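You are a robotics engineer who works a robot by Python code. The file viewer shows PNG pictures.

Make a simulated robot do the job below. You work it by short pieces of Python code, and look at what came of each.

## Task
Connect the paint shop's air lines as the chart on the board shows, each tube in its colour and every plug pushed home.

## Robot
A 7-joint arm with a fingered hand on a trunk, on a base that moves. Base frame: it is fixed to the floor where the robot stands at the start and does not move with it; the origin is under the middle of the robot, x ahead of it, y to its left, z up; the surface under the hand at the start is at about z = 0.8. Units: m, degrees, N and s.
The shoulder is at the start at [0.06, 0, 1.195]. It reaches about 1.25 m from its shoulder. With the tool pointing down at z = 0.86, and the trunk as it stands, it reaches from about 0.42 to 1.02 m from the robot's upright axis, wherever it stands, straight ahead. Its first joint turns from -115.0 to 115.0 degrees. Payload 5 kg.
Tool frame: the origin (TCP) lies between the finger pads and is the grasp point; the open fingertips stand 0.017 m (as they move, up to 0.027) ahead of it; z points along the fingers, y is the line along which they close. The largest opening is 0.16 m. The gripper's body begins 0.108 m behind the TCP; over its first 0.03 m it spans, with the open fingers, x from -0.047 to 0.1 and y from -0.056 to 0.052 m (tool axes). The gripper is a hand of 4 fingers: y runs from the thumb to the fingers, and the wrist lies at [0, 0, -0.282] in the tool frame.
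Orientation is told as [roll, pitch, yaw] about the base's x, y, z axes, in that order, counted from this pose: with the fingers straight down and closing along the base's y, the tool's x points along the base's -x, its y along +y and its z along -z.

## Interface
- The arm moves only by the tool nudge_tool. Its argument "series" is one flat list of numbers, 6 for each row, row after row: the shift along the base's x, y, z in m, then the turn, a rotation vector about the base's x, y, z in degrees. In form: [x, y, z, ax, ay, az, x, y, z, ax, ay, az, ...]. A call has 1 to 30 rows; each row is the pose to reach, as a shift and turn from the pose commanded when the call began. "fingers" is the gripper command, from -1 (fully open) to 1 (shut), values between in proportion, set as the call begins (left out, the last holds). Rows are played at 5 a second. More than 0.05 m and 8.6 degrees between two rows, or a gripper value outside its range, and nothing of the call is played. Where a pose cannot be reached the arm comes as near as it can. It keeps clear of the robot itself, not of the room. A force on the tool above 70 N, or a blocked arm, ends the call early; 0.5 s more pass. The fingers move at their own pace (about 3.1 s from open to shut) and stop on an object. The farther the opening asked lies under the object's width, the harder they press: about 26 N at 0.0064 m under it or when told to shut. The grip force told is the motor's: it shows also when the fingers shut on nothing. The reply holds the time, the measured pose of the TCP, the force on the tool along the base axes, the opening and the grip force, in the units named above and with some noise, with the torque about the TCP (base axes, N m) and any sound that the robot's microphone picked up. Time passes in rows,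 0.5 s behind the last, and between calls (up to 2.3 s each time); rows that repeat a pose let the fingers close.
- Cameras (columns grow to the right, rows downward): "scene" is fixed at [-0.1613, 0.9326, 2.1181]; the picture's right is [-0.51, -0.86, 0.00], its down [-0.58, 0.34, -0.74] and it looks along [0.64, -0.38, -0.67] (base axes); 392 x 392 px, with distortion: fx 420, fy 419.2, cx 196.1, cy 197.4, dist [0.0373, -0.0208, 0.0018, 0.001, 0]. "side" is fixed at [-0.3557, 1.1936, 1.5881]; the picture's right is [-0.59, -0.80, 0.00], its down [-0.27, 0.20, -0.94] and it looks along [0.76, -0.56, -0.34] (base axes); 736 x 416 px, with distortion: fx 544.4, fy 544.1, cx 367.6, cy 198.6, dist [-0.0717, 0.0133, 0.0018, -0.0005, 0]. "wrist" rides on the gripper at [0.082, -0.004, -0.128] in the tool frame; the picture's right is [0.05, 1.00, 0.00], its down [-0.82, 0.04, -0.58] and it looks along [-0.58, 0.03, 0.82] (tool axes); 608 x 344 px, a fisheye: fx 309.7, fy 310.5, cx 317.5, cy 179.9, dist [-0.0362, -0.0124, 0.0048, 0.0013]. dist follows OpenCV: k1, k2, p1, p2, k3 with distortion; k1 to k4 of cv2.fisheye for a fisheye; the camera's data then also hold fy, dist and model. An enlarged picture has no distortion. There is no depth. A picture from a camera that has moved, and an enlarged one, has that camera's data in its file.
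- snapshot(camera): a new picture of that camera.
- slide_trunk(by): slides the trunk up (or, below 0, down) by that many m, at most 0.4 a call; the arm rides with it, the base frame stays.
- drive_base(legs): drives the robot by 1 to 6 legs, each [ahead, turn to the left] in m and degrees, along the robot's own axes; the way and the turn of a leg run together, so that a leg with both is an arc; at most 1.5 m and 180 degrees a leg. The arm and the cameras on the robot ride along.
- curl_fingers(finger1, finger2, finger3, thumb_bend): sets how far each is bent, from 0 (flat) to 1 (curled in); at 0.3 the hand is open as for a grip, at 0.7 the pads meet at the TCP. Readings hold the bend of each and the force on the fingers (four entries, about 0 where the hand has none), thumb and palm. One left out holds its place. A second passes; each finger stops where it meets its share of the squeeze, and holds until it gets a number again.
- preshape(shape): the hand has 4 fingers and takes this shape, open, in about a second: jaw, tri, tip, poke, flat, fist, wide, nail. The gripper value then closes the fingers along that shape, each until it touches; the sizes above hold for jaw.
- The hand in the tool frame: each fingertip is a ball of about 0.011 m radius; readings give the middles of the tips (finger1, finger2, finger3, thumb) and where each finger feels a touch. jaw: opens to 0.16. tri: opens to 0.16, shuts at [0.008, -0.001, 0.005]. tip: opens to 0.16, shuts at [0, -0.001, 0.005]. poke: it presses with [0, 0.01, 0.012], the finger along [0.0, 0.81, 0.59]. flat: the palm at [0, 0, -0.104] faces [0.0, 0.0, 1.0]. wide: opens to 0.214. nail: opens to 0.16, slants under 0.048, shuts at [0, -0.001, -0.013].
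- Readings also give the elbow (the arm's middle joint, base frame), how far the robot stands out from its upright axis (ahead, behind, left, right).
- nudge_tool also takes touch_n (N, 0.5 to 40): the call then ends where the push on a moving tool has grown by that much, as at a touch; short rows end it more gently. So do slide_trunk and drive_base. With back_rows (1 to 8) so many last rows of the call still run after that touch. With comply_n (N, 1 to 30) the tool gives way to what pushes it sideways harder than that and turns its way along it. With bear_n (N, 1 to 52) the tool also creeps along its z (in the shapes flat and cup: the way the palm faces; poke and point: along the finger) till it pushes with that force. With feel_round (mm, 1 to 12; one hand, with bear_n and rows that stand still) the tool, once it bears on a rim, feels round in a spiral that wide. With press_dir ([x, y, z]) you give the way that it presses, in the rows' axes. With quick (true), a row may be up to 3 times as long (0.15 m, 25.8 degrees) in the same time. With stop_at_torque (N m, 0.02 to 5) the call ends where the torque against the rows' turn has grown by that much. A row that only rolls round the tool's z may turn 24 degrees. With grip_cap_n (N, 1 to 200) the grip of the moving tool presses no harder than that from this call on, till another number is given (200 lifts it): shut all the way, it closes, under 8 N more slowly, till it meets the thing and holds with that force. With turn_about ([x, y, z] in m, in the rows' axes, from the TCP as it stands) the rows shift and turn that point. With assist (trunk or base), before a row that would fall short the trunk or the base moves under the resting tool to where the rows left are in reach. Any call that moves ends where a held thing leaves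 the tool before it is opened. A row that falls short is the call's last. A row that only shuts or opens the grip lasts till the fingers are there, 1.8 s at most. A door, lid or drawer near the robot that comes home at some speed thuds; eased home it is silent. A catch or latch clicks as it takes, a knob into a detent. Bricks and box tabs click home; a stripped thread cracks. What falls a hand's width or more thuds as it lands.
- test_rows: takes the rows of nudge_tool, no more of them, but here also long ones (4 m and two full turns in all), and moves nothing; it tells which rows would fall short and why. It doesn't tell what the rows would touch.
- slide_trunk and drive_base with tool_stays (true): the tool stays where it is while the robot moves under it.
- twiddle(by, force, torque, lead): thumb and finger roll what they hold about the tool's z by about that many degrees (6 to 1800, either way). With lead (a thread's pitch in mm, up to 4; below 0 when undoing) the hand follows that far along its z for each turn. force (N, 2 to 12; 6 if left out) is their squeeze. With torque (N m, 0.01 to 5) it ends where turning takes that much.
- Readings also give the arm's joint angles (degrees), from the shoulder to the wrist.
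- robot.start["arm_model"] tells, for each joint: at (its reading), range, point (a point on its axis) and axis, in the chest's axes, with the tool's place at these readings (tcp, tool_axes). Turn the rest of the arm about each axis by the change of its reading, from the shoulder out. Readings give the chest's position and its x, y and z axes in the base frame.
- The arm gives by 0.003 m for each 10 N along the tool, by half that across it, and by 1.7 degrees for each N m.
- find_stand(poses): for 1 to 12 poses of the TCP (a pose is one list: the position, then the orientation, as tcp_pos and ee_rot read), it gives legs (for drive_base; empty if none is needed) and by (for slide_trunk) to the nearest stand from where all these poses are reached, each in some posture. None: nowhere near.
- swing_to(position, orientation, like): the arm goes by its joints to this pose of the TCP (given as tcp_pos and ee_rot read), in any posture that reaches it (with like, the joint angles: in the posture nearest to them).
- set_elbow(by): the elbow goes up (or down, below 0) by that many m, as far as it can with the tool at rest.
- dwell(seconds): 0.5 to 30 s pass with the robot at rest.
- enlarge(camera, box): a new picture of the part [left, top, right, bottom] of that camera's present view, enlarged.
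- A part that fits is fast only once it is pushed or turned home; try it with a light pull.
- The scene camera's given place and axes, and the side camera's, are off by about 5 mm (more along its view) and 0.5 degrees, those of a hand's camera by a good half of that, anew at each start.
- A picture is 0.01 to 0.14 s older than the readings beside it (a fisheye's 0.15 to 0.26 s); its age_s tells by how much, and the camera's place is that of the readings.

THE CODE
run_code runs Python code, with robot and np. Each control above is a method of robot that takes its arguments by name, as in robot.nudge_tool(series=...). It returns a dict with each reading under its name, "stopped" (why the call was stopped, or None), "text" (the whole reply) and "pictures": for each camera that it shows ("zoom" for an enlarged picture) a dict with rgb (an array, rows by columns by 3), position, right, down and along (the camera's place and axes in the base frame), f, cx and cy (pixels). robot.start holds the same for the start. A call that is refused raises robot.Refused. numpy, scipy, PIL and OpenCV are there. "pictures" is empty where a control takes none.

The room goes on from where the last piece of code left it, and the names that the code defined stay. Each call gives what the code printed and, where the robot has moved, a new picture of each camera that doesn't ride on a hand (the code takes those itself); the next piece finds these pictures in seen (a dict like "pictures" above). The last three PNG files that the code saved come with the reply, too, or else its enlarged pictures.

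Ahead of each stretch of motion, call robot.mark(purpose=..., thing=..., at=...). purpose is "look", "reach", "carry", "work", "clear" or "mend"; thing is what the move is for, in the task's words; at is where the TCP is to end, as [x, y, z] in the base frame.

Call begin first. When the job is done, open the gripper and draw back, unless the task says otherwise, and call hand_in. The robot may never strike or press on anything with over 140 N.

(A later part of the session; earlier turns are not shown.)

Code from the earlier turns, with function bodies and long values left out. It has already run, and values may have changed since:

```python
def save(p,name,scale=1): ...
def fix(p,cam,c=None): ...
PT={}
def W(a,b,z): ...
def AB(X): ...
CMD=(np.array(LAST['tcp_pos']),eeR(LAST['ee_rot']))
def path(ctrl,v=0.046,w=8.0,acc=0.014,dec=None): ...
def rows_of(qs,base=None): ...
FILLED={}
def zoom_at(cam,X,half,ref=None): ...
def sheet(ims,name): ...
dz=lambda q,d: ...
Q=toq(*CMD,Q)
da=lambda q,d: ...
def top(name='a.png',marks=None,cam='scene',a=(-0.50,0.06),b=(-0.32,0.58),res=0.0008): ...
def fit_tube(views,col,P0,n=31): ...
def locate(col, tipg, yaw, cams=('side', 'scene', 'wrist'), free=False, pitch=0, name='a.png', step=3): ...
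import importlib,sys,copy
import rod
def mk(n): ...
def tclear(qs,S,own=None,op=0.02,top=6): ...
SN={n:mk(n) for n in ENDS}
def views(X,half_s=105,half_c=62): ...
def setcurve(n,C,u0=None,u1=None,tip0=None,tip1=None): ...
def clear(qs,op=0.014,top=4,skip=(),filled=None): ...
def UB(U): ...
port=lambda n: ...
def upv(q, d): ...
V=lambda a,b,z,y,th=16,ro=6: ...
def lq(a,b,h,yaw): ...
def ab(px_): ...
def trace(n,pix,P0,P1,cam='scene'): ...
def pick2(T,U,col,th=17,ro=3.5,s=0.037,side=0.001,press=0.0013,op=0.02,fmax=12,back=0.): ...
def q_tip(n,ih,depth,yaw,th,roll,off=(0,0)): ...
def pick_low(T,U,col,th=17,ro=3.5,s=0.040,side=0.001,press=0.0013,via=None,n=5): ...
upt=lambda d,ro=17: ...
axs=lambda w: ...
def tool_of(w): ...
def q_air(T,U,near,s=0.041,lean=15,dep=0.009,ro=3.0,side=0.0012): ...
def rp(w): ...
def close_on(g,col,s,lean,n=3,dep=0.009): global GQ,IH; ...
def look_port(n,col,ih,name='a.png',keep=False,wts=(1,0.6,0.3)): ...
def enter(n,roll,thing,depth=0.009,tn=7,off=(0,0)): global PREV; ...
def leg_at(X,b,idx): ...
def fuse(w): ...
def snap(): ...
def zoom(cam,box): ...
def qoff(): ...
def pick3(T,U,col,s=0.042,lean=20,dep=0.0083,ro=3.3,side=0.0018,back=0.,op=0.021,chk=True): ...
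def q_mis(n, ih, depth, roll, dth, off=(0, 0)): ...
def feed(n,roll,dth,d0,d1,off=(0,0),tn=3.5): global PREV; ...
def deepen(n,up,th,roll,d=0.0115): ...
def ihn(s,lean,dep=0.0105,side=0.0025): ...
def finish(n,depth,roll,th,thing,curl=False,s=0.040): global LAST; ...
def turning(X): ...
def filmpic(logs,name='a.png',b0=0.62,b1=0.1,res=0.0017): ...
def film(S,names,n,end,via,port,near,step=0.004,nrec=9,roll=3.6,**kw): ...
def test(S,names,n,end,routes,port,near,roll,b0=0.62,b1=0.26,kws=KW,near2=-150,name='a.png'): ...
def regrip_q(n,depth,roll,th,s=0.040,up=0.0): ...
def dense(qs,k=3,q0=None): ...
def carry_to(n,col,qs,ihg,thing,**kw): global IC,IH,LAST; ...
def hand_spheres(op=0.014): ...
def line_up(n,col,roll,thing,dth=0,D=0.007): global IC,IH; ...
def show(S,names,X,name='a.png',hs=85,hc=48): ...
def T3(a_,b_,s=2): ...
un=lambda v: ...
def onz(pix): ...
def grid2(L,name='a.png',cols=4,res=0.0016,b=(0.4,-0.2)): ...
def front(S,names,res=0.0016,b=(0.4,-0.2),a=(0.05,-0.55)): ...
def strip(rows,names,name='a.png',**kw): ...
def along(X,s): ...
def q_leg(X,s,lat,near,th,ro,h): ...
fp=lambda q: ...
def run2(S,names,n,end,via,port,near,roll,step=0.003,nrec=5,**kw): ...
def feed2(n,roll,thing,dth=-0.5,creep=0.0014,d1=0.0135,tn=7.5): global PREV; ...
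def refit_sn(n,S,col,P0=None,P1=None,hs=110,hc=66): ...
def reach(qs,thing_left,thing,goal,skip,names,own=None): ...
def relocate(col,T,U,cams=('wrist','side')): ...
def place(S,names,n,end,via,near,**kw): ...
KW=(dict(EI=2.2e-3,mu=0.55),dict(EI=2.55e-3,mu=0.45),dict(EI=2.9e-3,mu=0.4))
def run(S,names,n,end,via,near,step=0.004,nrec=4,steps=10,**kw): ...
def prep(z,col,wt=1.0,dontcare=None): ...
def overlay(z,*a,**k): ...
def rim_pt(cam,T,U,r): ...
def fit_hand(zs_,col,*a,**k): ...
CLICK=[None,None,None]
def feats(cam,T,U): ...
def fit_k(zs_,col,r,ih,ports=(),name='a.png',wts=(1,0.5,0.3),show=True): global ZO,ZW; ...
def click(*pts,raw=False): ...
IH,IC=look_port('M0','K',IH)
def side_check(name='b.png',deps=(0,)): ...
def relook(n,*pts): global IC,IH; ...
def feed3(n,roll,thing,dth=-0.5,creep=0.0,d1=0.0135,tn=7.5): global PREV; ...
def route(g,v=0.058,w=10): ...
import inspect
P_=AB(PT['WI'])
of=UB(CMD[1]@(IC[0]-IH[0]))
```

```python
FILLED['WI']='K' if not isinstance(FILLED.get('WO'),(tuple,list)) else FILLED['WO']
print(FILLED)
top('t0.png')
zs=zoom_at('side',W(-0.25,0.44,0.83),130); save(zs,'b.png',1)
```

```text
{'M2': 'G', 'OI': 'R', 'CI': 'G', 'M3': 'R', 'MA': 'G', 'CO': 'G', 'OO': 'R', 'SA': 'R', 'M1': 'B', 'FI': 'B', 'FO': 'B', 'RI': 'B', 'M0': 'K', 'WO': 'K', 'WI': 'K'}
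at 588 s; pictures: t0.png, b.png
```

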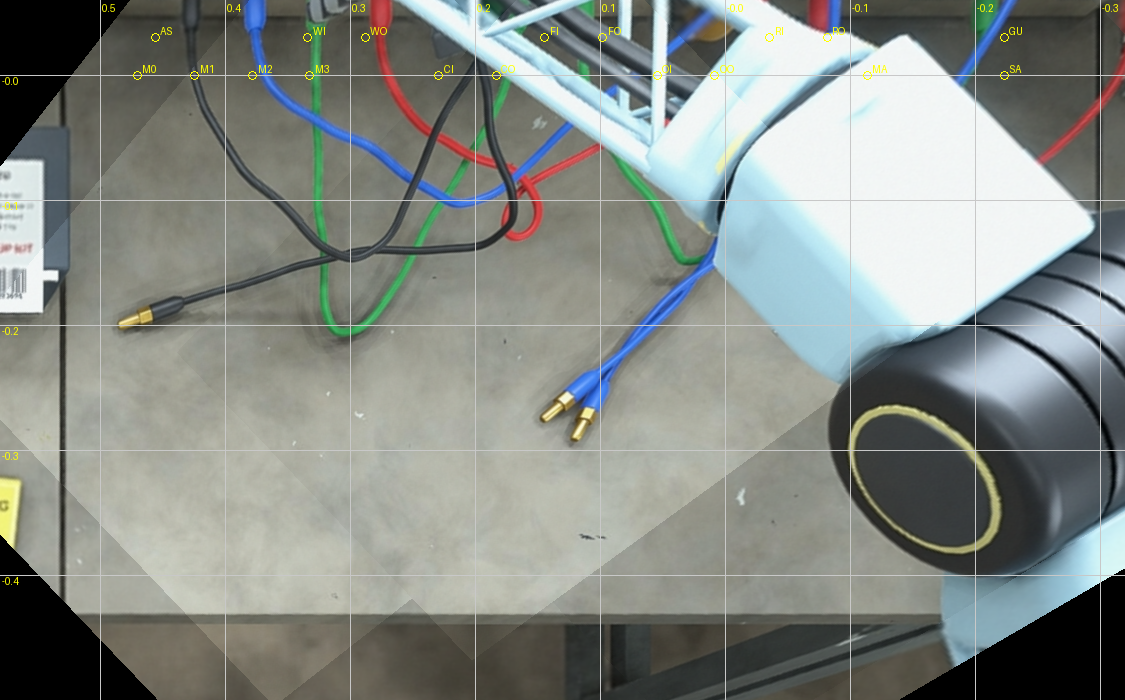

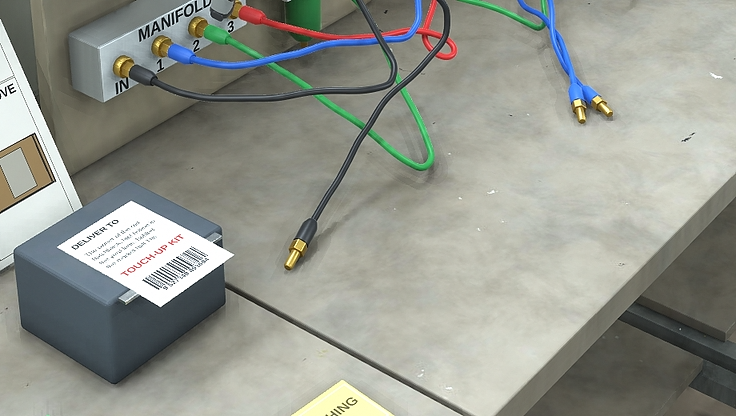

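```python
T,U,H=locate('K',(-0.200,0.486,0.806),107,cams=('side','scene'),free=True,pitch=-10)
print(SN.keys(),KW)
```

```text
K tip [-0.1995  0.4847  0.8034] yaw 104.9 pitch -16.7 score 810
dict_keys(['G1', 'R1', 'B2', 'K1', 'B1', 'R2', 'G2', 'B3', 'K2']) ({'EI': 0.0022, 'mu': 0.55}, {'EI': 0.00255, 'mu': 0.45}, {'EI': 0.0029, 'mu': 0.4})
at 588 s; pictures: a.png
```

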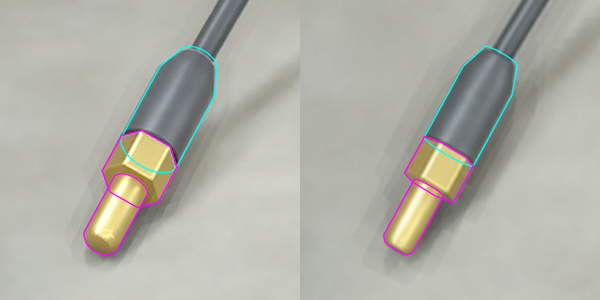

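```python
import types
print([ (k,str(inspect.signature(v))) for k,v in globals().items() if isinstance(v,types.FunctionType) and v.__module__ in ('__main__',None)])
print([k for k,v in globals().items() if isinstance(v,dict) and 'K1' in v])
for k,t in SN.items(): print(k,t.pin.keys(),np.round(t.X[0],3),np.round(t.X[-1],3))
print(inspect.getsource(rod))
```

```text
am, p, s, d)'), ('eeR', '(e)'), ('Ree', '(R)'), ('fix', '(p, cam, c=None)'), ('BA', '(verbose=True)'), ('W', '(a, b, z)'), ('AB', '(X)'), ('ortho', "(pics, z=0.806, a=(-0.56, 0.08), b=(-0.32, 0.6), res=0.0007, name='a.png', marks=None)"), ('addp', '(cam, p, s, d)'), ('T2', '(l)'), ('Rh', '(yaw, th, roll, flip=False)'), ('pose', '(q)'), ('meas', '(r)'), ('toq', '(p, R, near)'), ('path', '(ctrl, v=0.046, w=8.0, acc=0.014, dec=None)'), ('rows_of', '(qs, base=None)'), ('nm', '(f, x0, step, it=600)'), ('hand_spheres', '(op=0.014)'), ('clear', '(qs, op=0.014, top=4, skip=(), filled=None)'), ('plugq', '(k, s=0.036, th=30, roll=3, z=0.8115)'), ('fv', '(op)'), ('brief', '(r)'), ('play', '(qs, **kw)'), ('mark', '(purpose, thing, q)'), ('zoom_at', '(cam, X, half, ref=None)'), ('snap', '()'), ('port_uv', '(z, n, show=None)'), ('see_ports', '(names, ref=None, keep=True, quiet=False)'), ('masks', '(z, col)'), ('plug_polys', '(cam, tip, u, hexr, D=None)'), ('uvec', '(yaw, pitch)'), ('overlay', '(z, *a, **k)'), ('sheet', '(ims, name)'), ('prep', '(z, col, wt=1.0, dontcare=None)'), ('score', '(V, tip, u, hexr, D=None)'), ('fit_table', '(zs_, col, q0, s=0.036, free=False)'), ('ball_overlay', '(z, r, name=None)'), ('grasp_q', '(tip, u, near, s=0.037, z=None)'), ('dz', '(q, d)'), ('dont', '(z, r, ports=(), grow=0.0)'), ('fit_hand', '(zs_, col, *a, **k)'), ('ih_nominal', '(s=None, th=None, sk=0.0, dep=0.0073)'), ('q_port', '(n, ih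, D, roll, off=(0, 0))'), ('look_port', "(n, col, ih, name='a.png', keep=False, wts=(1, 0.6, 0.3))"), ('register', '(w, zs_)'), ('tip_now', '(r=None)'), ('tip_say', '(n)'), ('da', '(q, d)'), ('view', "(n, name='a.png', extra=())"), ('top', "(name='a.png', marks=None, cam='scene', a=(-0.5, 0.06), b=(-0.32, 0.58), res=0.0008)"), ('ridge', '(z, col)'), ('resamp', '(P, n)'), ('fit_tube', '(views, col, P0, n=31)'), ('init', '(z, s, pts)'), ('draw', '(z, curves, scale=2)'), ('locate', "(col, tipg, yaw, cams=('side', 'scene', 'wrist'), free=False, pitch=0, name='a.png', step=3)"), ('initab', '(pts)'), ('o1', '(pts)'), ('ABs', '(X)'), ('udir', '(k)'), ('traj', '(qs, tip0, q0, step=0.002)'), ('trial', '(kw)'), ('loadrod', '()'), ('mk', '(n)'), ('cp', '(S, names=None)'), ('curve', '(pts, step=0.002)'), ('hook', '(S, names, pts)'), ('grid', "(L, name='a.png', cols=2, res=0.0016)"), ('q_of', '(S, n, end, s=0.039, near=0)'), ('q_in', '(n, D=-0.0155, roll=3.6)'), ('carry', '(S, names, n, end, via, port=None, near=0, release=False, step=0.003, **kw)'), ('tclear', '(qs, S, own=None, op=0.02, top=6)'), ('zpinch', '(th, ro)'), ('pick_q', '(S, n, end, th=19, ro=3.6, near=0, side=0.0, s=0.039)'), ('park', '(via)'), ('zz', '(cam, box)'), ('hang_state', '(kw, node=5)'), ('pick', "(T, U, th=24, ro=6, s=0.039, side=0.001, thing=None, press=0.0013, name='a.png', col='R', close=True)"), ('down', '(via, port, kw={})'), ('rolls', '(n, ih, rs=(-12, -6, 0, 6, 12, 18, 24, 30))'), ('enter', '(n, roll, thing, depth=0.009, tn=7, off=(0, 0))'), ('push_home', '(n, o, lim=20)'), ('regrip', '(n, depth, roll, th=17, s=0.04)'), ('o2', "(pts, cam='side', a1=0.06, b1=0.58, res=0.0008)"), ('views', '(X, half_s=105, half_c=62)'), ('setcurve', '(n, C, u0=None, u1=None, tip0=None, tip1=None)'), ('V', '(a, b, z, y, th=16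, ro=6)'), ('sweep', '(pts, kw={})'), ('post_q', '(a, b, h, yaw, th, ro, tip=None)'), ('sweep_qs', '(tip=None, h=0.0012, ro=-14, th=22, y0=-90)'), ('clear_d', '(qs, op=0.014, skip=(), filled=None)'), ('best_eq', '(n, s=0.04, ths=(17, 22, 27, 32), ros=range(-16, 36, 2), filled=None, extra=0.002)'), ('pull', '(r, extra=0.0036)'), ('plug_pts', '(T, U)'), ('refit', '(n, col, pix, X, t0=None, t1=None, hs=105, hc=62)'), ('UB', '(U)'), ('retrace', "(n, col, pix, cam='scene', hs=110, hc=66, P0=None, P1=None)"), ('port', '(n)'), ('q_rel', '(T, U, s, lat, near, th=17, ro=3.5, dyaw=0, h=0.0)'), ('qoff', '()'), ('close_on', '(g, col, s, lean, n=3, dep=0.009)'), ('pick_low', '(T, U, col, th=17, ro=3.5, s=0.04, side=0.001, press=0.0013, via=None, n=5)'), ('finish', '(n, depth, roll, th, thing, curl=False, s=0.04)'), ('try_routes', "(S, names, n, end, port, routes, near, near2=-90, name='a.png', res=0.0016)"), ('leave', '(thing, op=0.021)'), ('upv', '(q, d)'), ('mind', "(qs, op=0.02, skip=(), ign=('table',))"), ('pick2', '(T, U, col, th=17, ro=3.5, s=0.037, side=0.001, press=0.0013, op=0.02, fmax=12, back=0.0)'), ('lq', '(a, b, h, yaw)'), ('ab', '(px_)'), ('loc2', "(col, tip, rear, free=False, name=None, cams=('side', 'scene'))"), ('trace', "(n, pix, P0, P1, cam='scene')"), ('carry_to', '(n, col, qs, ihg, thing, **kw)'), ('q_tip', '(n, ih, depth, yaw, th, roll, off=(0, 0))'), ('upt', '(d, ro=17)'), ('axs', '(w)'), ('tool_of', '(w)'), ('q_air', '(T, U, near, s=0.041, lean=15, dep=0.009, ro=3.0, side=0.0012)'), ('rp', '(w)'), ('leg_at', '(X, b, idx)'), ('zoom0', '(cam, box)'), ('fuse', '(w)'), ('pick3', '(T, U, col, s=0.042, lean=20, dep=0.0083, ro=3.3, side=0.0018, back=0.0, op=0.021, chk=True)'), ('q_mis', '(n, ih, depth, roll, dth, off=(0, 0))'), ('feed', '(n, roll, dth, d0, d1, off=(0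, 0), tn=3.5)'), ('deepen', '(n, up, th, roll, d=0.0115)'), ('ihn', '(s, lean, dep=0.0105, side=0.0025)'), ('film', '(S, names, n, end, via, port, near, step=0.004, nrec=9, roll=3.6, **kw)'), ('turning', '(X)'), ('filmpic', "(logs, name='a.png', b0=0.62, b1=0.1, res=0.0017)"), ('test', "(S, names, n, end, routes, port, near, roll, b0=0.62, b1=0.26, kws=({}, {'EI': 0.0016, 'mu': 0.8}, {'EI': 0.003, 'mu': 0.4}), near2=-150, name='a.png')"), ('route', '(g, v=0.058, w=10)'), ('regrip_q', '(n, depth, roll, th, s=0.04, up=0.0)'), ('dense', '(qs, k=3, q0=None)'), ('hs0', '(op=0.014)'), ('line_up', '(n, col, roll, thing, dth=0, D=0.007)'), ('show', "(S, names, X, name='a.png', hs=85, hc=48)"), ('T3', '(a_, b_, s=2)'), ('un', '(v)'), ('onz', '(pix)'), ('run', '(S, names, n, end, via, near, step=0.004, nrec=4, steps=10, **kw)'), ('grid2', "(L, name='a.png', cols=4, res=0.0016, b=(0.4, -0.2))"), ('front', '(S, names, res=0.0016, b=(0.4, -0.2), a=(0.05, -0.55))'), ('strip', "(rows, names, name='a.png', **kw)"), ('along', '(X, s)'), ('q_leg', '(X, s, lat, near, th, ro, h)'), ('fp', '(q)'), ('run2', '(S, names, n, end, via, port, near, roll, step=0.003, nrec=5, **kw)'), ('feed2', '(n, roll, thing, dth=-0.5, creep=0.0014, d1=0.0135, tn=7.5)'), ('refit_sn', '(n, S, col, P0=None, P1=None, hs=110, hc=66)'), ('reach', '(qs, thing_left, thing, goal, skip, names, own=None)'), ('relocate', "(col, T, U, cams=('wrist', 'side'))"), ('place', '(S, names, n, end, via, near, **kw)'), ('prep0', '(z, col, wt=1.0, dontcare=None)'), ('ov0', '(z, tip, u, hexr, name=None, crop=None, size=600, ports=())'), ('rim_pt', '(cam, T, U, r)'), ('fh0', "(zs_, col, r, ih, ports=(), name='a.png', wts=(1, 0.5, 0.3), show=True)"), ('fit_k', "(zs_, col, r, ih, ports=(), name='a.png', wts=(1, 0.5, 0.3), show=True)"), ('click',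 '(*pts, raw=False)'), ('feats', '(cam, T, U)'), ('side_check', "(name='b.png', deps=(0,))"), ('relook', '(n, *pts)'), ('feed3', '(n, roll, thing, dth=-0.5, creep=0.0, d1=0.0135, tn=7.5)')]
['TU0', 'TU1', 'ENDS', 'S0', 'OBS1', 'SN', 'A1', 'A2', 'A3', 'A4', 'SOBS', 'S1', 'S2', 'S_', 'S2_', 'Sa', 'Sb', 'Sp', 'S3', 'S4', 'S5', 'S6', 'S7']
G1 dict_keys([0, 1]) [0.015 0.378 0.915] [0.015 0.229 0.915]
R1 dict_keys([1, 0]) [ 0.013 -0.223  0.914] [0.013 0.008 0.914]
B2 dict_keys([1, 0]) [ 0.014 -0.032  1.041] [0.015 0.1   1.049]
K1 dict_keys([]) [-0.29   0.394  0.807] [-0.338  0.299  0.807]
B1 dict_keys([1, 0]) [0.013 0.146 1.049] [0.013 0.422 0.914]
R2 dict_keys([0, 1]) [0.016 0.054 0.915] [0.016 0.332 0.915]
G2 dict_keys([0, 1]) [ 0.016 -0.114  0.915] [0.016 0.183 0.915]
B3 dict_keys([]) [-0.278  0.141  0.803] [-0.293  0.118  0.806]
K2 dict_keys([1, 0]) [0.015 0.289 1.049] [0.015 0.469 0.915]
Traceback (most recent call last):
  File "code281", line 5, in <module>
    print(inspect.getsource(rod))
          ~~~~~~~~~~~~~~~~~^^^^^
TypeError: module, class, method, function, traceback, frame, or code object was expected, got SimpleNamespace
at 588 s; pictures: none, as the robot has not moved
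```

```python
P1=port('WI')
P=[T-U*0.05]+[W(*x) for x in [(-0.19,0.39,0.84),(-0.205,0.33,0.89),(-0.20,0.31,0.96),(-0.13,0.325,1.03)]]+[P1[0]-P1[1]*0.05]
C=fit_tube(views(W(-0.15,0.37,0.93),110,66),'K',P)
setcurve('K1',C,UB(U),UB(P1[1]),AB(T),AB(P1[0]))
print(SN['K2'].pin)
SN['K1'].pin={1:copy.deepcopy(SN['K2'].pin[1])} if False else SN['K1'].pin
print(np.round(SN['K1'].X,3)); print(np.round(SN['K2'].X,3))
show(SN,['K1','K2','G1','B1'],W(-0.15,0.37,0.92),hs=130,hc=66)
```

```text
K length 0.433 z mm [17, 14, 14, 17, 24, 35, 49, 63, 78, 95, 106, 113, 122, 135, 150, 163, 177, 187, 194, 202, 209, 214, 219, 223, 230, 237, 235, 235, 237, 240, 244]
{1: (array([0.0155, 0.4693, 0.9153]), array([[-0.0099,  0.    ,  1.    ],
       [ 0.1478, -0.989 ,  0.0015],
       [ 0.989 ,  0.1478,  0.0098]])), 0: (array([0.0155, 0.2886, 1.0492]), array([[ 0.0096,  0.0059, -0.9999],
       [-0.6394,  0.7689, -0.0016],
       [ 0.7689,  0.6393,  0.0112]]))}
[[-0.2    0.485  0.803]
 [-0.187  0.438  0.817]
 [-0.177  0.418  0.814]
 [-0.17   0.396  0.815]
 [-0.17   0.378  0.827]
 [-0.173  0.365  0.846]
 [-0.179  0.352  0.864]
 [-0.183  0.339  0.883]
 [-0.186  0.328  0.902]
 [-0.202  0.317  0.913]
 [-0.218  0.318  0.929]
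 [-0.216  0.322  0.95 ]
 [-0.201  0.325  0.968]
 [-0.186  0.319  0.983]
 [-0.172  0.312  0.999]
 [-0.156  0.318  1.014]
 [-0.137  0.326  1.022]
 [-0.116  0.324  1.031]
 [-0.094  0.32   1.037]
 [-0.072  0.322  1.035]
 [-0.056  0.329  1.044]
 [ 0.015  0.334  1.05 ]]
[[ 0.015  0.289  1.049]
 [-0.035  0.289  1.049]
 [-0.059  0.291  1.044]
 [-0.08   0.295  1.033]
 [-0.099  0.301  1.019]
 [-0.115  0.307  1.002]
 [-0.131  0.313  0.984]
 [-0.145  0.314  0.965]
 [-0.16   0.313  0.946]
 [-0.176  0.314  0.928]
 [-0.194  0.323  0.913]
 [-0.201  0.345  0.908]
 [-0.193  0.368  0.91 ]
 [-0.177  0.386  0.914]
 [-0.16   0.402  0.916]
 [-0.143  0.419  0.916]
 [-0.124  0.434  0.916]
 [-0.103  0.446  0.916]
 [-0.081  0.457  0.915]
 [-0.059  0.465  0.915]
 [-0.035  0.469  0.915]
 [ 0.015  0.469  0.915]]
at 588 s; pictures: a.png
```

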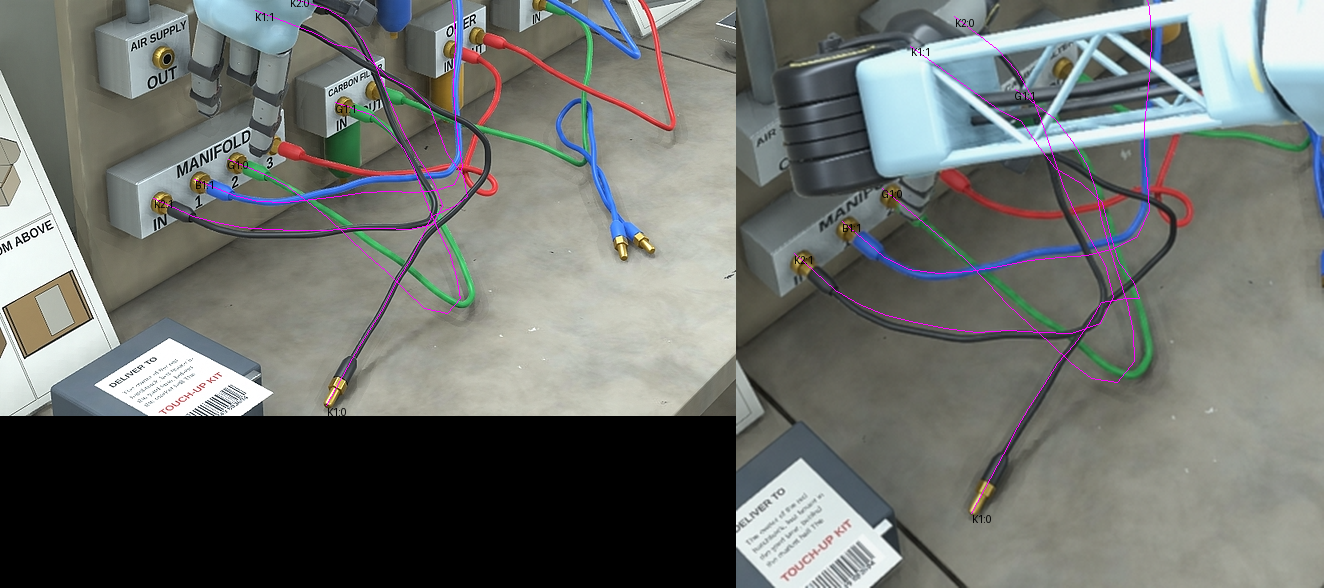

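```python
zs,zc=zoom_at('side',W(-0.15,0.37,0.92),130),zoom_at('scene',W(-0.15,0.37,0.92),66); fs,fc=fix(zs,'side'),fix(zc,'scene')
pts=[T3(a_,(b_[0]-736,b_[1]),1.5) for a_,b_ in [((375,315),(1030,410)),((405,268),(1067,350)),((440,222),(1115,297)),((473,192),(1155,262)),((488,150),(1174,222)),((455,115),(1128,190)),((405,86),(1070,160))]]
P=[T-U*0.05]+pts+[P1[0]-P1[1]*0.05]
C=fit_tube([zs,zc],'K',P)
setcurve('K1',C,UB(U),UB(P1[1]),AB(T),AB(P1[0]))
print(np.round(SN['K1'].X,3))
show(SN,['K1','K2'],W(-0.15,0.37,0.92),hs=130,hc=66)
```

```text
[-0.1866  0.4081  0.8442] 0.0003
[-0.1779  0.3578  0.8622] 0.0009
[-0.1806  0.3086  0.8858] 0.0007
[-0.1886  0.2707  0.9021] 0.0004
[-0.1911  0.2518  0.9376] 0.0002
[-0.1665  0.2741  0.9749] 0.003
[-0.13    0.3001  1.0029] 0.0032
K length 0.440 z mm [18, 25, 33, 40, 47, 54, 62, 69, 75, 81, 86, 91, 99, 107, 117, 130, 142, 154, 164, 173, 182, 192, 203, 212, 219, 224, 228, 232, 235, 239, 245]
[[-0.2    0.485  0.803]
 [-0.187  0.439  0.818]
 [-0.187  0.419  0.83 ]
 [-0.186  0.399  0.842]
 [-0.182  0.379  0.854]
 [-0.18   0.359  0.864]
 [-0.178  0.338  0.875]
 [-0.179  0.317  0.883]
 [-0.184  0.295  0.891]
 [-0.188  0.275  0.902]
 [-0.192  0.259  0.917]
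 [-0.19   0.251  0.938]
 [-0.18   0.258  0.958]
 [-0.169  0.273  0.972]
 [-0.159  0.289  0.985]
 [-0.15   0.304  1.   ]
 [-0.134  0.314  1.014]
 [-0.113  0.318  1.021]
 [-0.09   0.317  1.026]
 [-0.068  0.318  1.032]
 [-0.056  0.33   1.045]
 [ 0.015  0.334  1.05 ]]
at 588 s; pictures: a.png
```

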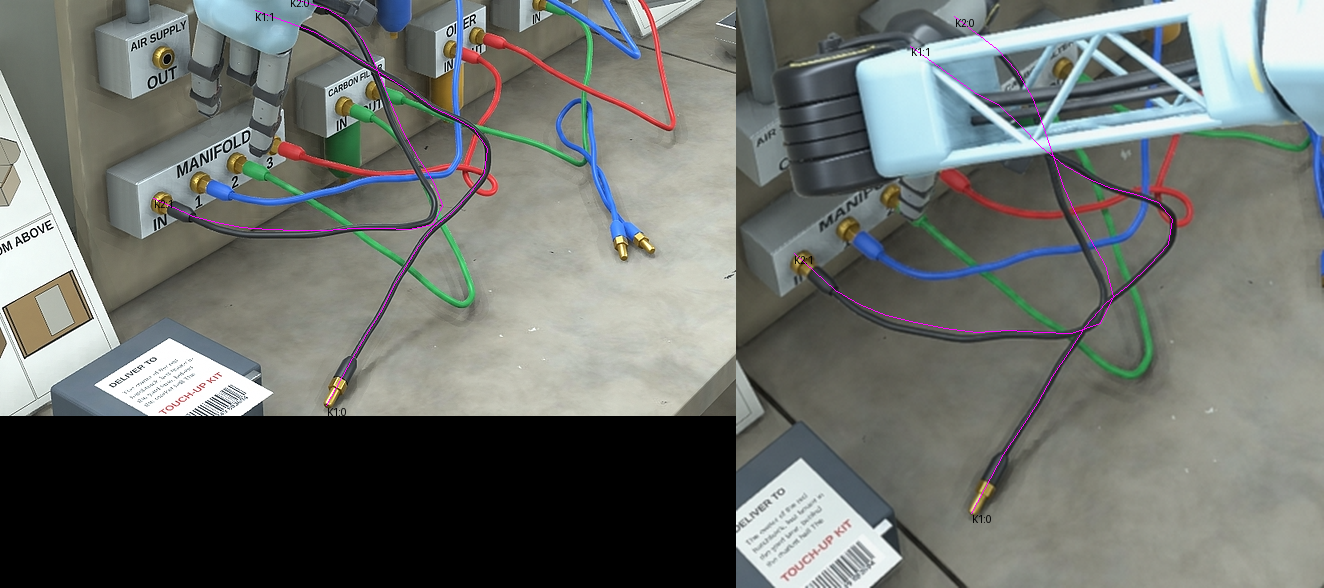

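```python
Xk=SN['K1'].X.copy()
for i in (17,18,19,20):
    pass
Xk[20]=[-0.035,0.334,1.0496]; Xk[19]=[-0.059,0.333,1.046]; Xk[18]=[-0.084,0.329,1.038]; Xk[17]=[-0.108,0.323,1.027]; Xk[16]=[-0.131,0.314,1.014]
SN['K1'].set(Xk)
names=['K1','K2','G1','B1','R2']
for lean in (12,16,21,25):
  for ro in (1,3.3,6):
    g=q_air(T,U,105,s=0.042,lean=lean,dep=0.0083,ro=ro,side=0.0018)
    print(lean,ro,np.round(g,3),clear(g,0.021,3),'|',tclear(g,{k:SN[k] for k in names},('K1',0),0.021,4))
```

```text
12 1 [ -0.191   0.448   0.823 104.864  -4.742   1.   ] thtip-table 12@0, f3-table 12@0, f2tip-table 12@0 | body-K2[15] 0, cam-K2[13] 11
12 3.3 [ -0.19    0.448   0.824 104.864  -4.742   3.3  ] thtip-table 11@0, f2tip-table 13@0, th-table 15@0 | body-K2[16] -2, cam-K2[13] 12
12 6 [ -0.19    0.448   0.824 104.864  -4.742   6.   ] thtip-table 10@0, th-table 13@0, f2tip-table 14@0 | body-K2[16] -6
16 1 [ -0.191   0.448   0.823 104.864  -0.742   1.   ] thtip-table 12@0, f2tip-table 12@0, f3-table 14@0 | body-K2[15] -5, cam-K2[13] 10
16 3.3 [ -0.19    0.448   0.824 104.864  -0.742   3.3  ] thtip-table 11@0, f2tip-table 13@0, th-table 16@0 | body-K2[16] -7, cam-K2[13] 12
16 6 [ -0.19    0.448   0.824 104.864  -0.742   6.   ] thtip-table 10@0, th-table 13@0, f2tip-table 14@0 | body-K2[16] -10
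21 1 [ -0.191   0.448   0.823 104.864   4.258   1.   ] thtip-table 12@0, f2tip-table 12@0, f1-table 12@0 | body-K2[15] -8, cam-K2[13] 12
21 3.3 [ -0.19    0.448   0.824 104.864   4.258   3.3  ] thtip-table 11@0, f2tip-table 13@0, th-table 16@0 | body-K2[15] -9, th-K2[16] 11
21 6 [ -0.19    0.448   0.824 104.864   4.258   6.   ] thtip-table 10@0, th-table 13@0, f2tip-table 14@0 | body-K2[16] -8, th-K2[16] 9
25 1 [ -0.191   0.448   0.823 104.864   8.258   1.   ] f1-table 10@0, thtip-table 12@0, f2tip-table 12@0 | body-K2[15] -6, th-K2[16] 6
25 3.3 [ -0.19    0.448   0.824 104.864   8.258   3.3  ] thtip-table 11@0, f2tip-table 13@0, f1-table 15@0 | body-K2[14] -7, th-K2[16] 4
25 6 [ -0.19    0.448   0.824 104.864   8.258   6.   ] thtip-table 10@0, th-table 13@0, f2tip-table 14@0 | body-K2[14] -10, th-K2[16] 2, cam-B1[15] 8
at 588 s; pictures: none, as the robot has not moved
```

```python
pk=copy.deepcopy(SN['K2'].pin)
refit_sn('K2',SN,'K',port('WO'),port('M0'),hs=130,hc=66); print(np.round(SN['K2'].X[8:],3))
show(SN,['K1','K2'],W(-0.15,0.37,0.92),hs=130,hc=66)
for lean in (13,16,19):
  for ro in (-3,-1.5,0):
    g=q_air(T,U,105,s=0.042,lean=lean,dep=0.0083,ro=ro,side=0.0018)
    print(lean,ro,np.round(g,3),clear(g,0.021,3),'|',clear(g,0.006,2),'|',tclear(g,{k:SN[k] for k in names},('K1',0),0.021,4))
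```

```text
K length 0.458 z mm [247, 247, 244, 239, 233, 224, 211, 196, 182, 167, 154, 142, 130, 121, 114, 111, 112, 114, 116, 118, 119, 119, 120, 123, 123, 122, 118, 114, 112, 113, 115]
[[-0.157  0.32   0.946]
 [-0.173  0.321  0.927]
 [-0.189  0.331  0.913]
 [-0.198  0.352  0.912]
 [-0.191  0.375  0.916]
 [-0.176  0.394  0.919]
 [-0.16   0.412  0.919]
 [-0.144  0.43   0.92 ]
 [-0.125  0.444  0.923]
 [-0.103  0.455  0.921]
 [-0.082  0.464  0.915]
 [-0.058  0.469  0.912]
 [-0.034  0.47   0.915]
 [ 0.016  0.47   0.915]]
13 -3 [ -0.193   0.447   0.823 104.864  -3.742  -3.   ] f3-table 4@0, f1-table 8@0, f2tip-table 11@0 | f3-table -13@0, f1-table -9@0 | body-K2[15] -5, cam-K2[12] 7
13 -1.5 [ -0.192   0.448   0.823 104.864  -3.742  -1.5  ] f3-table 7@0, f1-table 11@0, f2tip-table 11@0 | f3-table -11@0, f1-table -7@0 | body-K2[15] -6, cam-K2[12] 8
13 0 [ -0.192   0.448   0.823 104.864  -3.742   0.   ] f3-table 10@0, f2tip-table 12@0, thtip-table 12@0 | f3-table -8@0, f1-table -4@0 | body-K2[15] -8, cam-K2[13] 9
16 -3 [ -0.193   0.447   0.823 104.864  -0.742  -3.   ] f3-table 6@0, f1-table 6@0, f2tip-table 11@0 | f3-table -12@0, f1-table -11@0 | body-K2[15] -7, cam-K2[12] 7
16 -1.5 [ -0.192   0.448   0.823 104.864  -0.742  -1.5  ] f3-table 9@0, f1-table 10@0, f2tip-table 11@0 | f3-table -9@0, f1-table -8@0 | body-K2[15] -8, cam-K2[12] 8
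16 0 [ -0.192   0.448   0.823 104.864  -0.742   0.   ] f2tip-table 12@0, f3-table 12@0, thtip-table 12@0 | f3-table -6@0, f1-table -6@0 | body-K2[15] -9, cam-K2[12] 9
19 -3 [ -0.193   0.447   0.823 104.864   2.258  -3.   ] f1-table 5@0, f3-table 7@0, f2tip-table 11@0 | f1-table -12@0, f3-table -10@0 | body-K2[15] -8, cam-K2[12] 7, th-K2[15] 10
19 -1.5 [ -0.192   0.448   0.823 104.864   2.258  -1.5  ] f1-table 8@0, f3-table 10@0, f2tip-table 11@0 | f1-table -10@0, f3-table -7@0 | body-K2[15] -8, th-K2[15] 9, cam-K2[12] 9
19 0 [ -0.192   0.448   0.823 104.864   2.258   0.   ] f1-table 11@0, f2tip-table 12@0, thtip-table 12@0 | f1-table -7@0, f3-table -5@0 | body-K2[15] -7, th-K2[15] 8, cam-K2[12] 10
at 588 s; pictures: a.png
```

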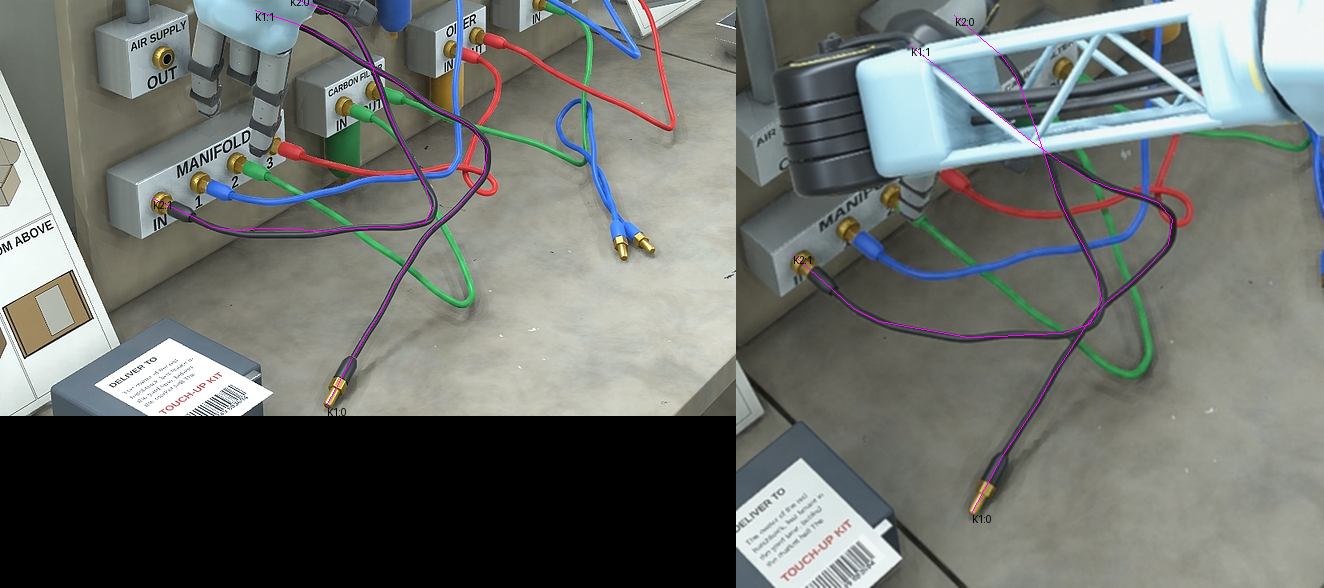

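```python
hov=dz(q_air(T,U,105,s=0.042,lean=17,dep=0.0083,ro=1.0,side=0.0018),0.03)
qs=path([Q,upv(Q,0.025),Q+[-0.06,0.05,0.075,0,-3,12],V(-0.21,0.45,1.13,40,12,-12),V(-0.245,0.47,1.0,98,2,0),dz(hov,0.06)+[-0.015,0.006,0,0,0,0],hov],v=0.0485,w=8.4,acc=0.012,dec=0.007)
print(len(qs),clear(dense(qs),0.021,5,('WI',)))
for q in qs: print(np.round(q,3),tclear(q,{k:SN[k] for k in names},None,0.021,3))
print(robot.test_rows(series=rows_of(qs[:30]))['text'][:300])
```

```text
22 f3-blkAS 12@0, f3-portAS 15@2, thtip-plugWO 17@0, thtip-tubeWO 22@0, th-plugWO 23@0
[ -0.031   0.338   1.054   0.004  24.966 -43.868] f2tip-K1[20] 5, thtip-K1[20] 5
[ -0.04    0.348   1.066   0.152  24.652 -42.684] 
[ -0.057   0.362   1.084   1.145  23.71  -39.411] 
[ -0.085   0.38    1.105   4.7    21.847 -33.738] 
[ -0.115   0.398   1.118  11.156  19.615 -28.038] 
[ -0.14    0.412   1.122  18.476  17.581 -23.551] 
[ -0.161   0.424   1.122  26.091  15.7   -19.805] 
[ -0.179   0.433   1.117  33.84   13.938 -16.583] 
[ -0.193   0.441   1.109  41.661  12.275 -13.776] 
[ -0.205   0.448   1.098  49.525  10.697 -11.314] 
[-0.214  0.453  1.085 57.407  9.185 -9.117] 
[-0.221  0.457  1.069 65.291  7.719 -7.122] 
[-0.227  0.46   1.051 73.168  6.285 -5.287] 
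[-0.23   0.462  1.03  81.031  4.869 -3.583] 
[-0.23   0.463  1.004 88.875  3.447 -1.983] 
[-0.225  0.461  0.973 96.16   2.076 -0.562] 
[ -0.216   0.458   0.938 101.266   1.053   0.387] 
[ -0.207   0.454   0.909 103.547   0.563   0.786] 
[ -0.2     0.451   0.886 104.467   0.354   0.938] th-K2[16] 8
[ -0.195   0.449   0.869 104.781   0.279   0.988] th-K2[16] 6
[ -0.192   0.448   0.858 104.856   0.26    0.999] th-K2[16] 5
[ -0.191   0.448   0.853 104.864   0.258   1.   ] th-K2[16] 6
every row is in reach
fingertips at the last pose, as now bent (base frame): [[0.49, 0.55, 0.842], [0.553, 0.622, 0.853], [0.469, 0.607, 0.838], [0.58, 0.638, 0.855]]
at 588 s; pictures: scene, side
```

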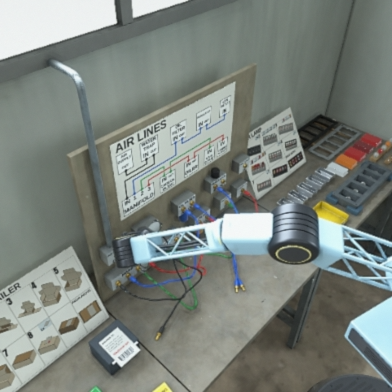

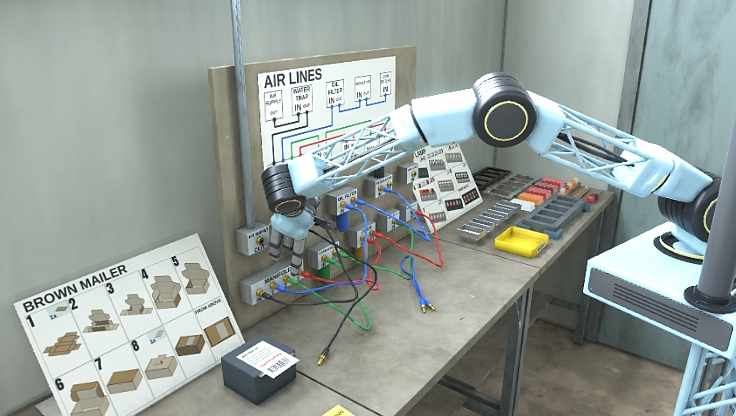

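```python
ok=reach(qs,'plug in the water trap inlet','free plug of the last black tube',dz(hov,-0.03),('WI',),names)
if ok: T,U,H=relocate('K',T,U,cams=('wrist','side'))
```

```text
22 f3-blkAS 12@0, f3-portAS 15@2, thtip-plugWO 17@0, thtip-tubeWO 22@0 | th-K2[16] 5
every row is in reach
fingertips at the last pose, as now be
t 590.9 stop: None | q [-0.022   0.3335  1.0484] [ -0.7  25.3 -43.9] | F(a,b,z) [ 0.2  0.4 -0.1] | op 0.0226 grip 0.0 | J [-58.7, 61.6, -14.3, 57.2, -39.6, 69.2, -47.4]
    mean force: [0.66, 0.86, -0.25]
    joints allow a turn about the tool's z of: [250.0, -130.0]
[0.0, 0.0, 0.0, 0.1, 0.0, 0.1]
t 595.8 stop: None | q [-0.1902  0.4477  0.8539] [104.6   0.    0.9] | F(a,b,z) [ 0.4 -0.4  0.6] | op 0.0223 grip 0.0 | J [-35.7, 62.8, 27.0, 75.0, -31.2, 50.3, -140.4]
    joints allow a turn about the tool's z of: [360.0, -40.0]
K tip [-0.1995  0.4853  0.8028] yaw 102.9 pitch -20.5 score 409
at 596 s; pictures: scene, side, a.png
```

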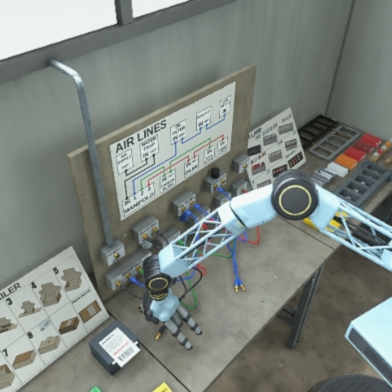

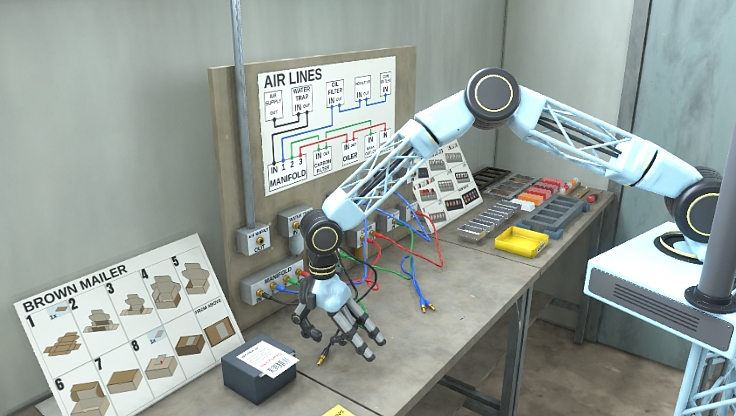

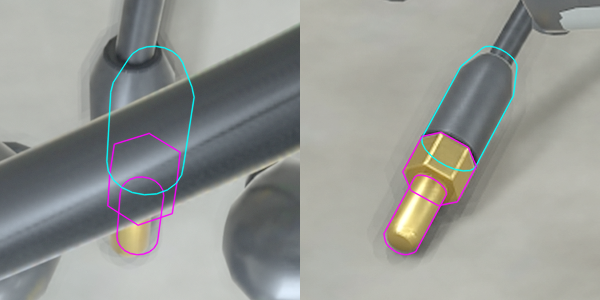

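```python
T,U,H=locate('K',(-0.1995,0.4847,0.8034),104.9,cams=('side','scene'),free=True,pitch=-16.7,name='b.png')
w=snap(); zw=zoom_at('wrist',T-U*0.025,60,w); sheet([overlay(zw,T,U,H,size=600)],'a.png'); print(qoff())
```

```text
K tip [-0.1994  0.4845  0.8031] yaw 105.1 pitch -16.3 score 937
[-0.0003 -0.0005  0.      0.      0.      0.    ]
at 596 s; pictures: b.png, a.png
```

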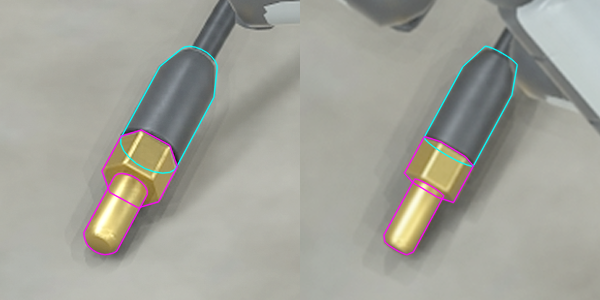

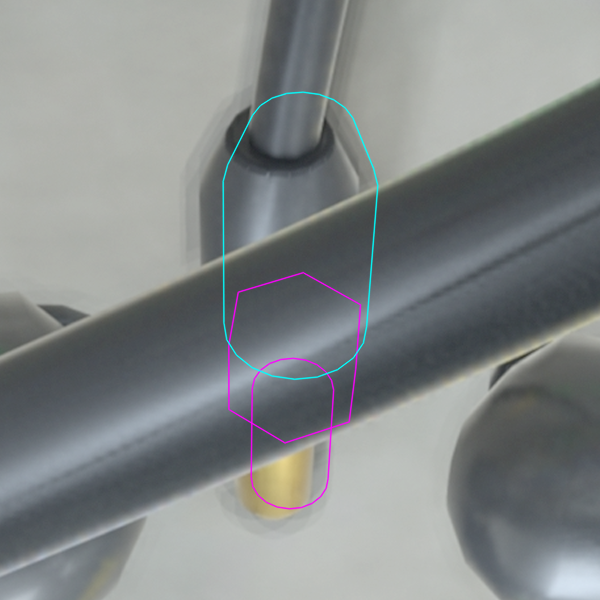

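```python
R_=CMD[1]; T2_=T-R_[:,1]*0.0016-R_[:,0]*0.0008
sheet([overlay(zw,T2_,U,H,size=600)],'b.png')
r=pick3(T2_,U,'K',s=0.042,lean=18,dep=0.0083,ro=1.5)
```

```text
grasp [ -0.1898   0.4482   0.8229 105.0575   1.6779   1.5   ] thtip-table 11@6, f2tip-table 12@6, f1-table 14@6, f3-table 16@6
t 597.6 stop: None | q [-0.188   0.4475  0.8226] [105.    1.6   1.4] | F(a,b,z) [ 0.6 -0.7 -1.2] | op 0.0223 grip 0.0 | J [-34.9, 65.6, 27.5, 74.1, -31.3, 48.4, -141.9]
    joints allow a turn about the tool's z of: [360.0, -40.0]
[0.0, 0.0, 0.0, 0.0, 0.0, 0.0]
t 599.7 stop: None | q [-0.1882  0.4474  0.8227] [105.    1.6   1.4] | F(a,b,z) [0.  0.  0.6] | op 0.0052 grip 11.7 | J [-34.9, 65.6, 27.5, 74.1, -31.3, 48.5, -141.9]
    mean force: [-0.02, -0.05, -0.09]
    touch: [-, [-0.0043, 0.0056, -0.0041], -, [-0.0041, -0.0067, -0.0056]]
    joints allow a turn about the tool's z of: [360.0, -40.0]
[0.0, 12.4, 0.1, 0.0, 12.4, 0.0] [0.0, 0.0129, -0.012] [0.0001, -0.0158, -0.014]
in hand: s 48.4 depth 10.3 side 2.1 | lean 18.8 skew 0.1 | score 59
marks in c.png [[314.0, 104.0], [298.0, 443.0], [289.0, 622.0]]
at 600 s; pictures: scene, side, b.png, c.png, a.png
```

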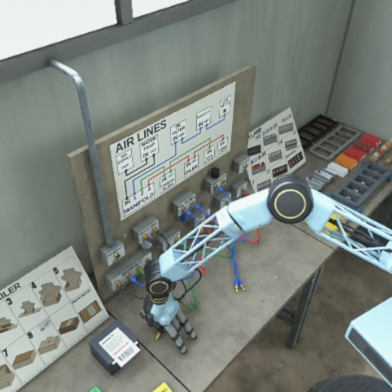

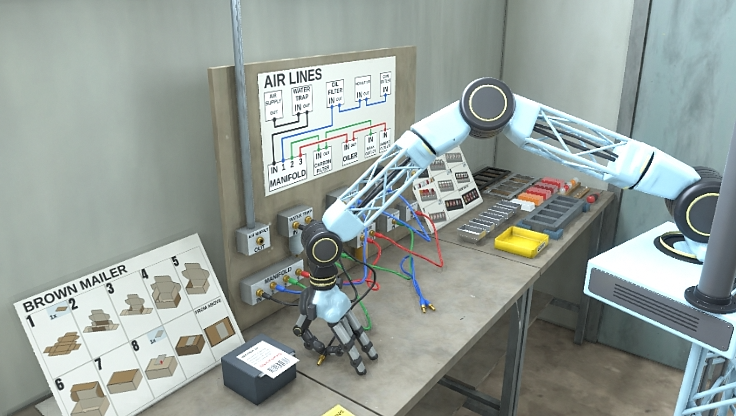

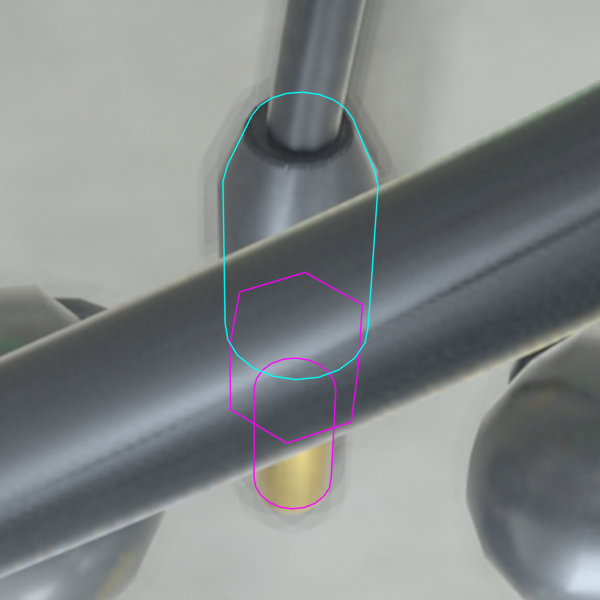

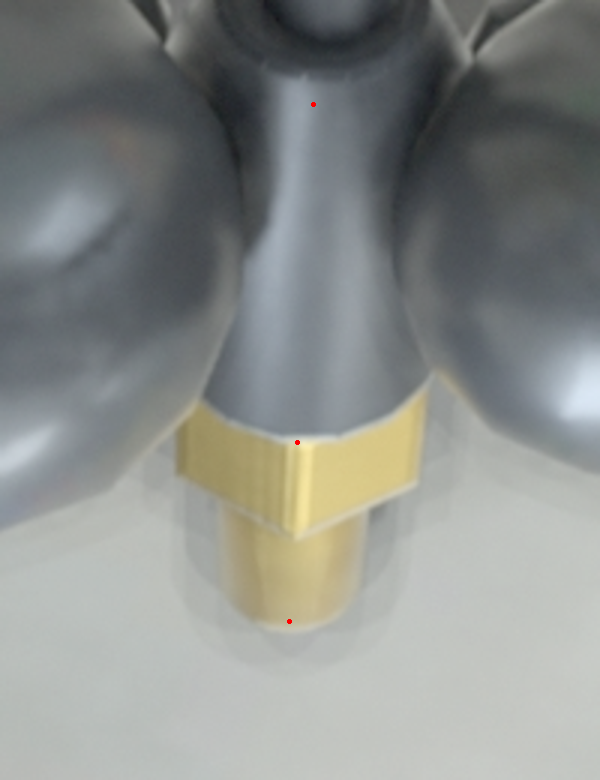

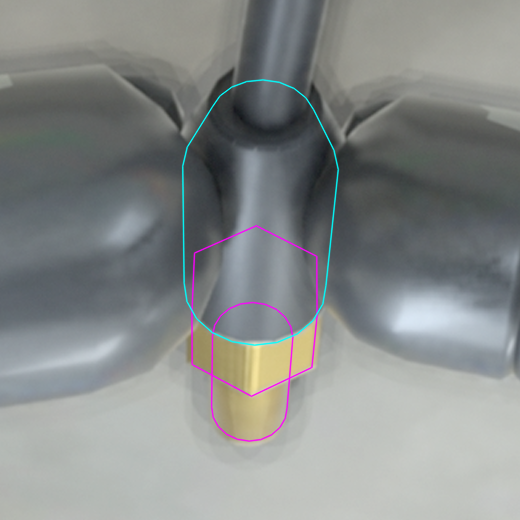

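```python
click((310,84),(298,441),(290,632))
w=snap(); zw=zoom_at('wrist',W(*GQ[:3]),80,w); zs=zoom_at('side',W(*GQ[:3]),34); 
IH,_=fit_hand([zw],'K',rp(w),IH,name='a.png'); CLICK[:]=[None]*3
p_,R_=tool_of(w); Tn,Un=p_+R_@IH[0],R_@IH[1]; print(AB(Tn),UB(Un))
Tl,Ul,_=locate('K',(-0.1995,0.4847,0.8034),104.9,cams=('side','scene'),free=True,pitch=-16.7,name='b.png')
print(R_.T@(Tl-p_),R_.T@Ul,IH)
```

```text
in hand: s 47.6 depth 10.7 side 2.4 | lean 17.3 skew -0.2 | score 63
marks in c.png [[313.0, 93.0], [300.0, 444.0], [293.0, 636.0]]
[-0.1988  0.4903  0.7989] [-0.2605  0.9267 -0.271 ]
K tip [-0.1974  0.4841  0.8013] yaw 101.7 pitch -20.3 score 1011
[-0.0359 -0.002   0.0089] [-0.9265 -0.0641  0.3709] (array([-0.0423, -0.0022,  0.0114]), array([-0.9549,  0.0034,  0.2968]), np.float64(32.02141420190485))
at 600 s; pictures: c.png, a.png, b.png
```

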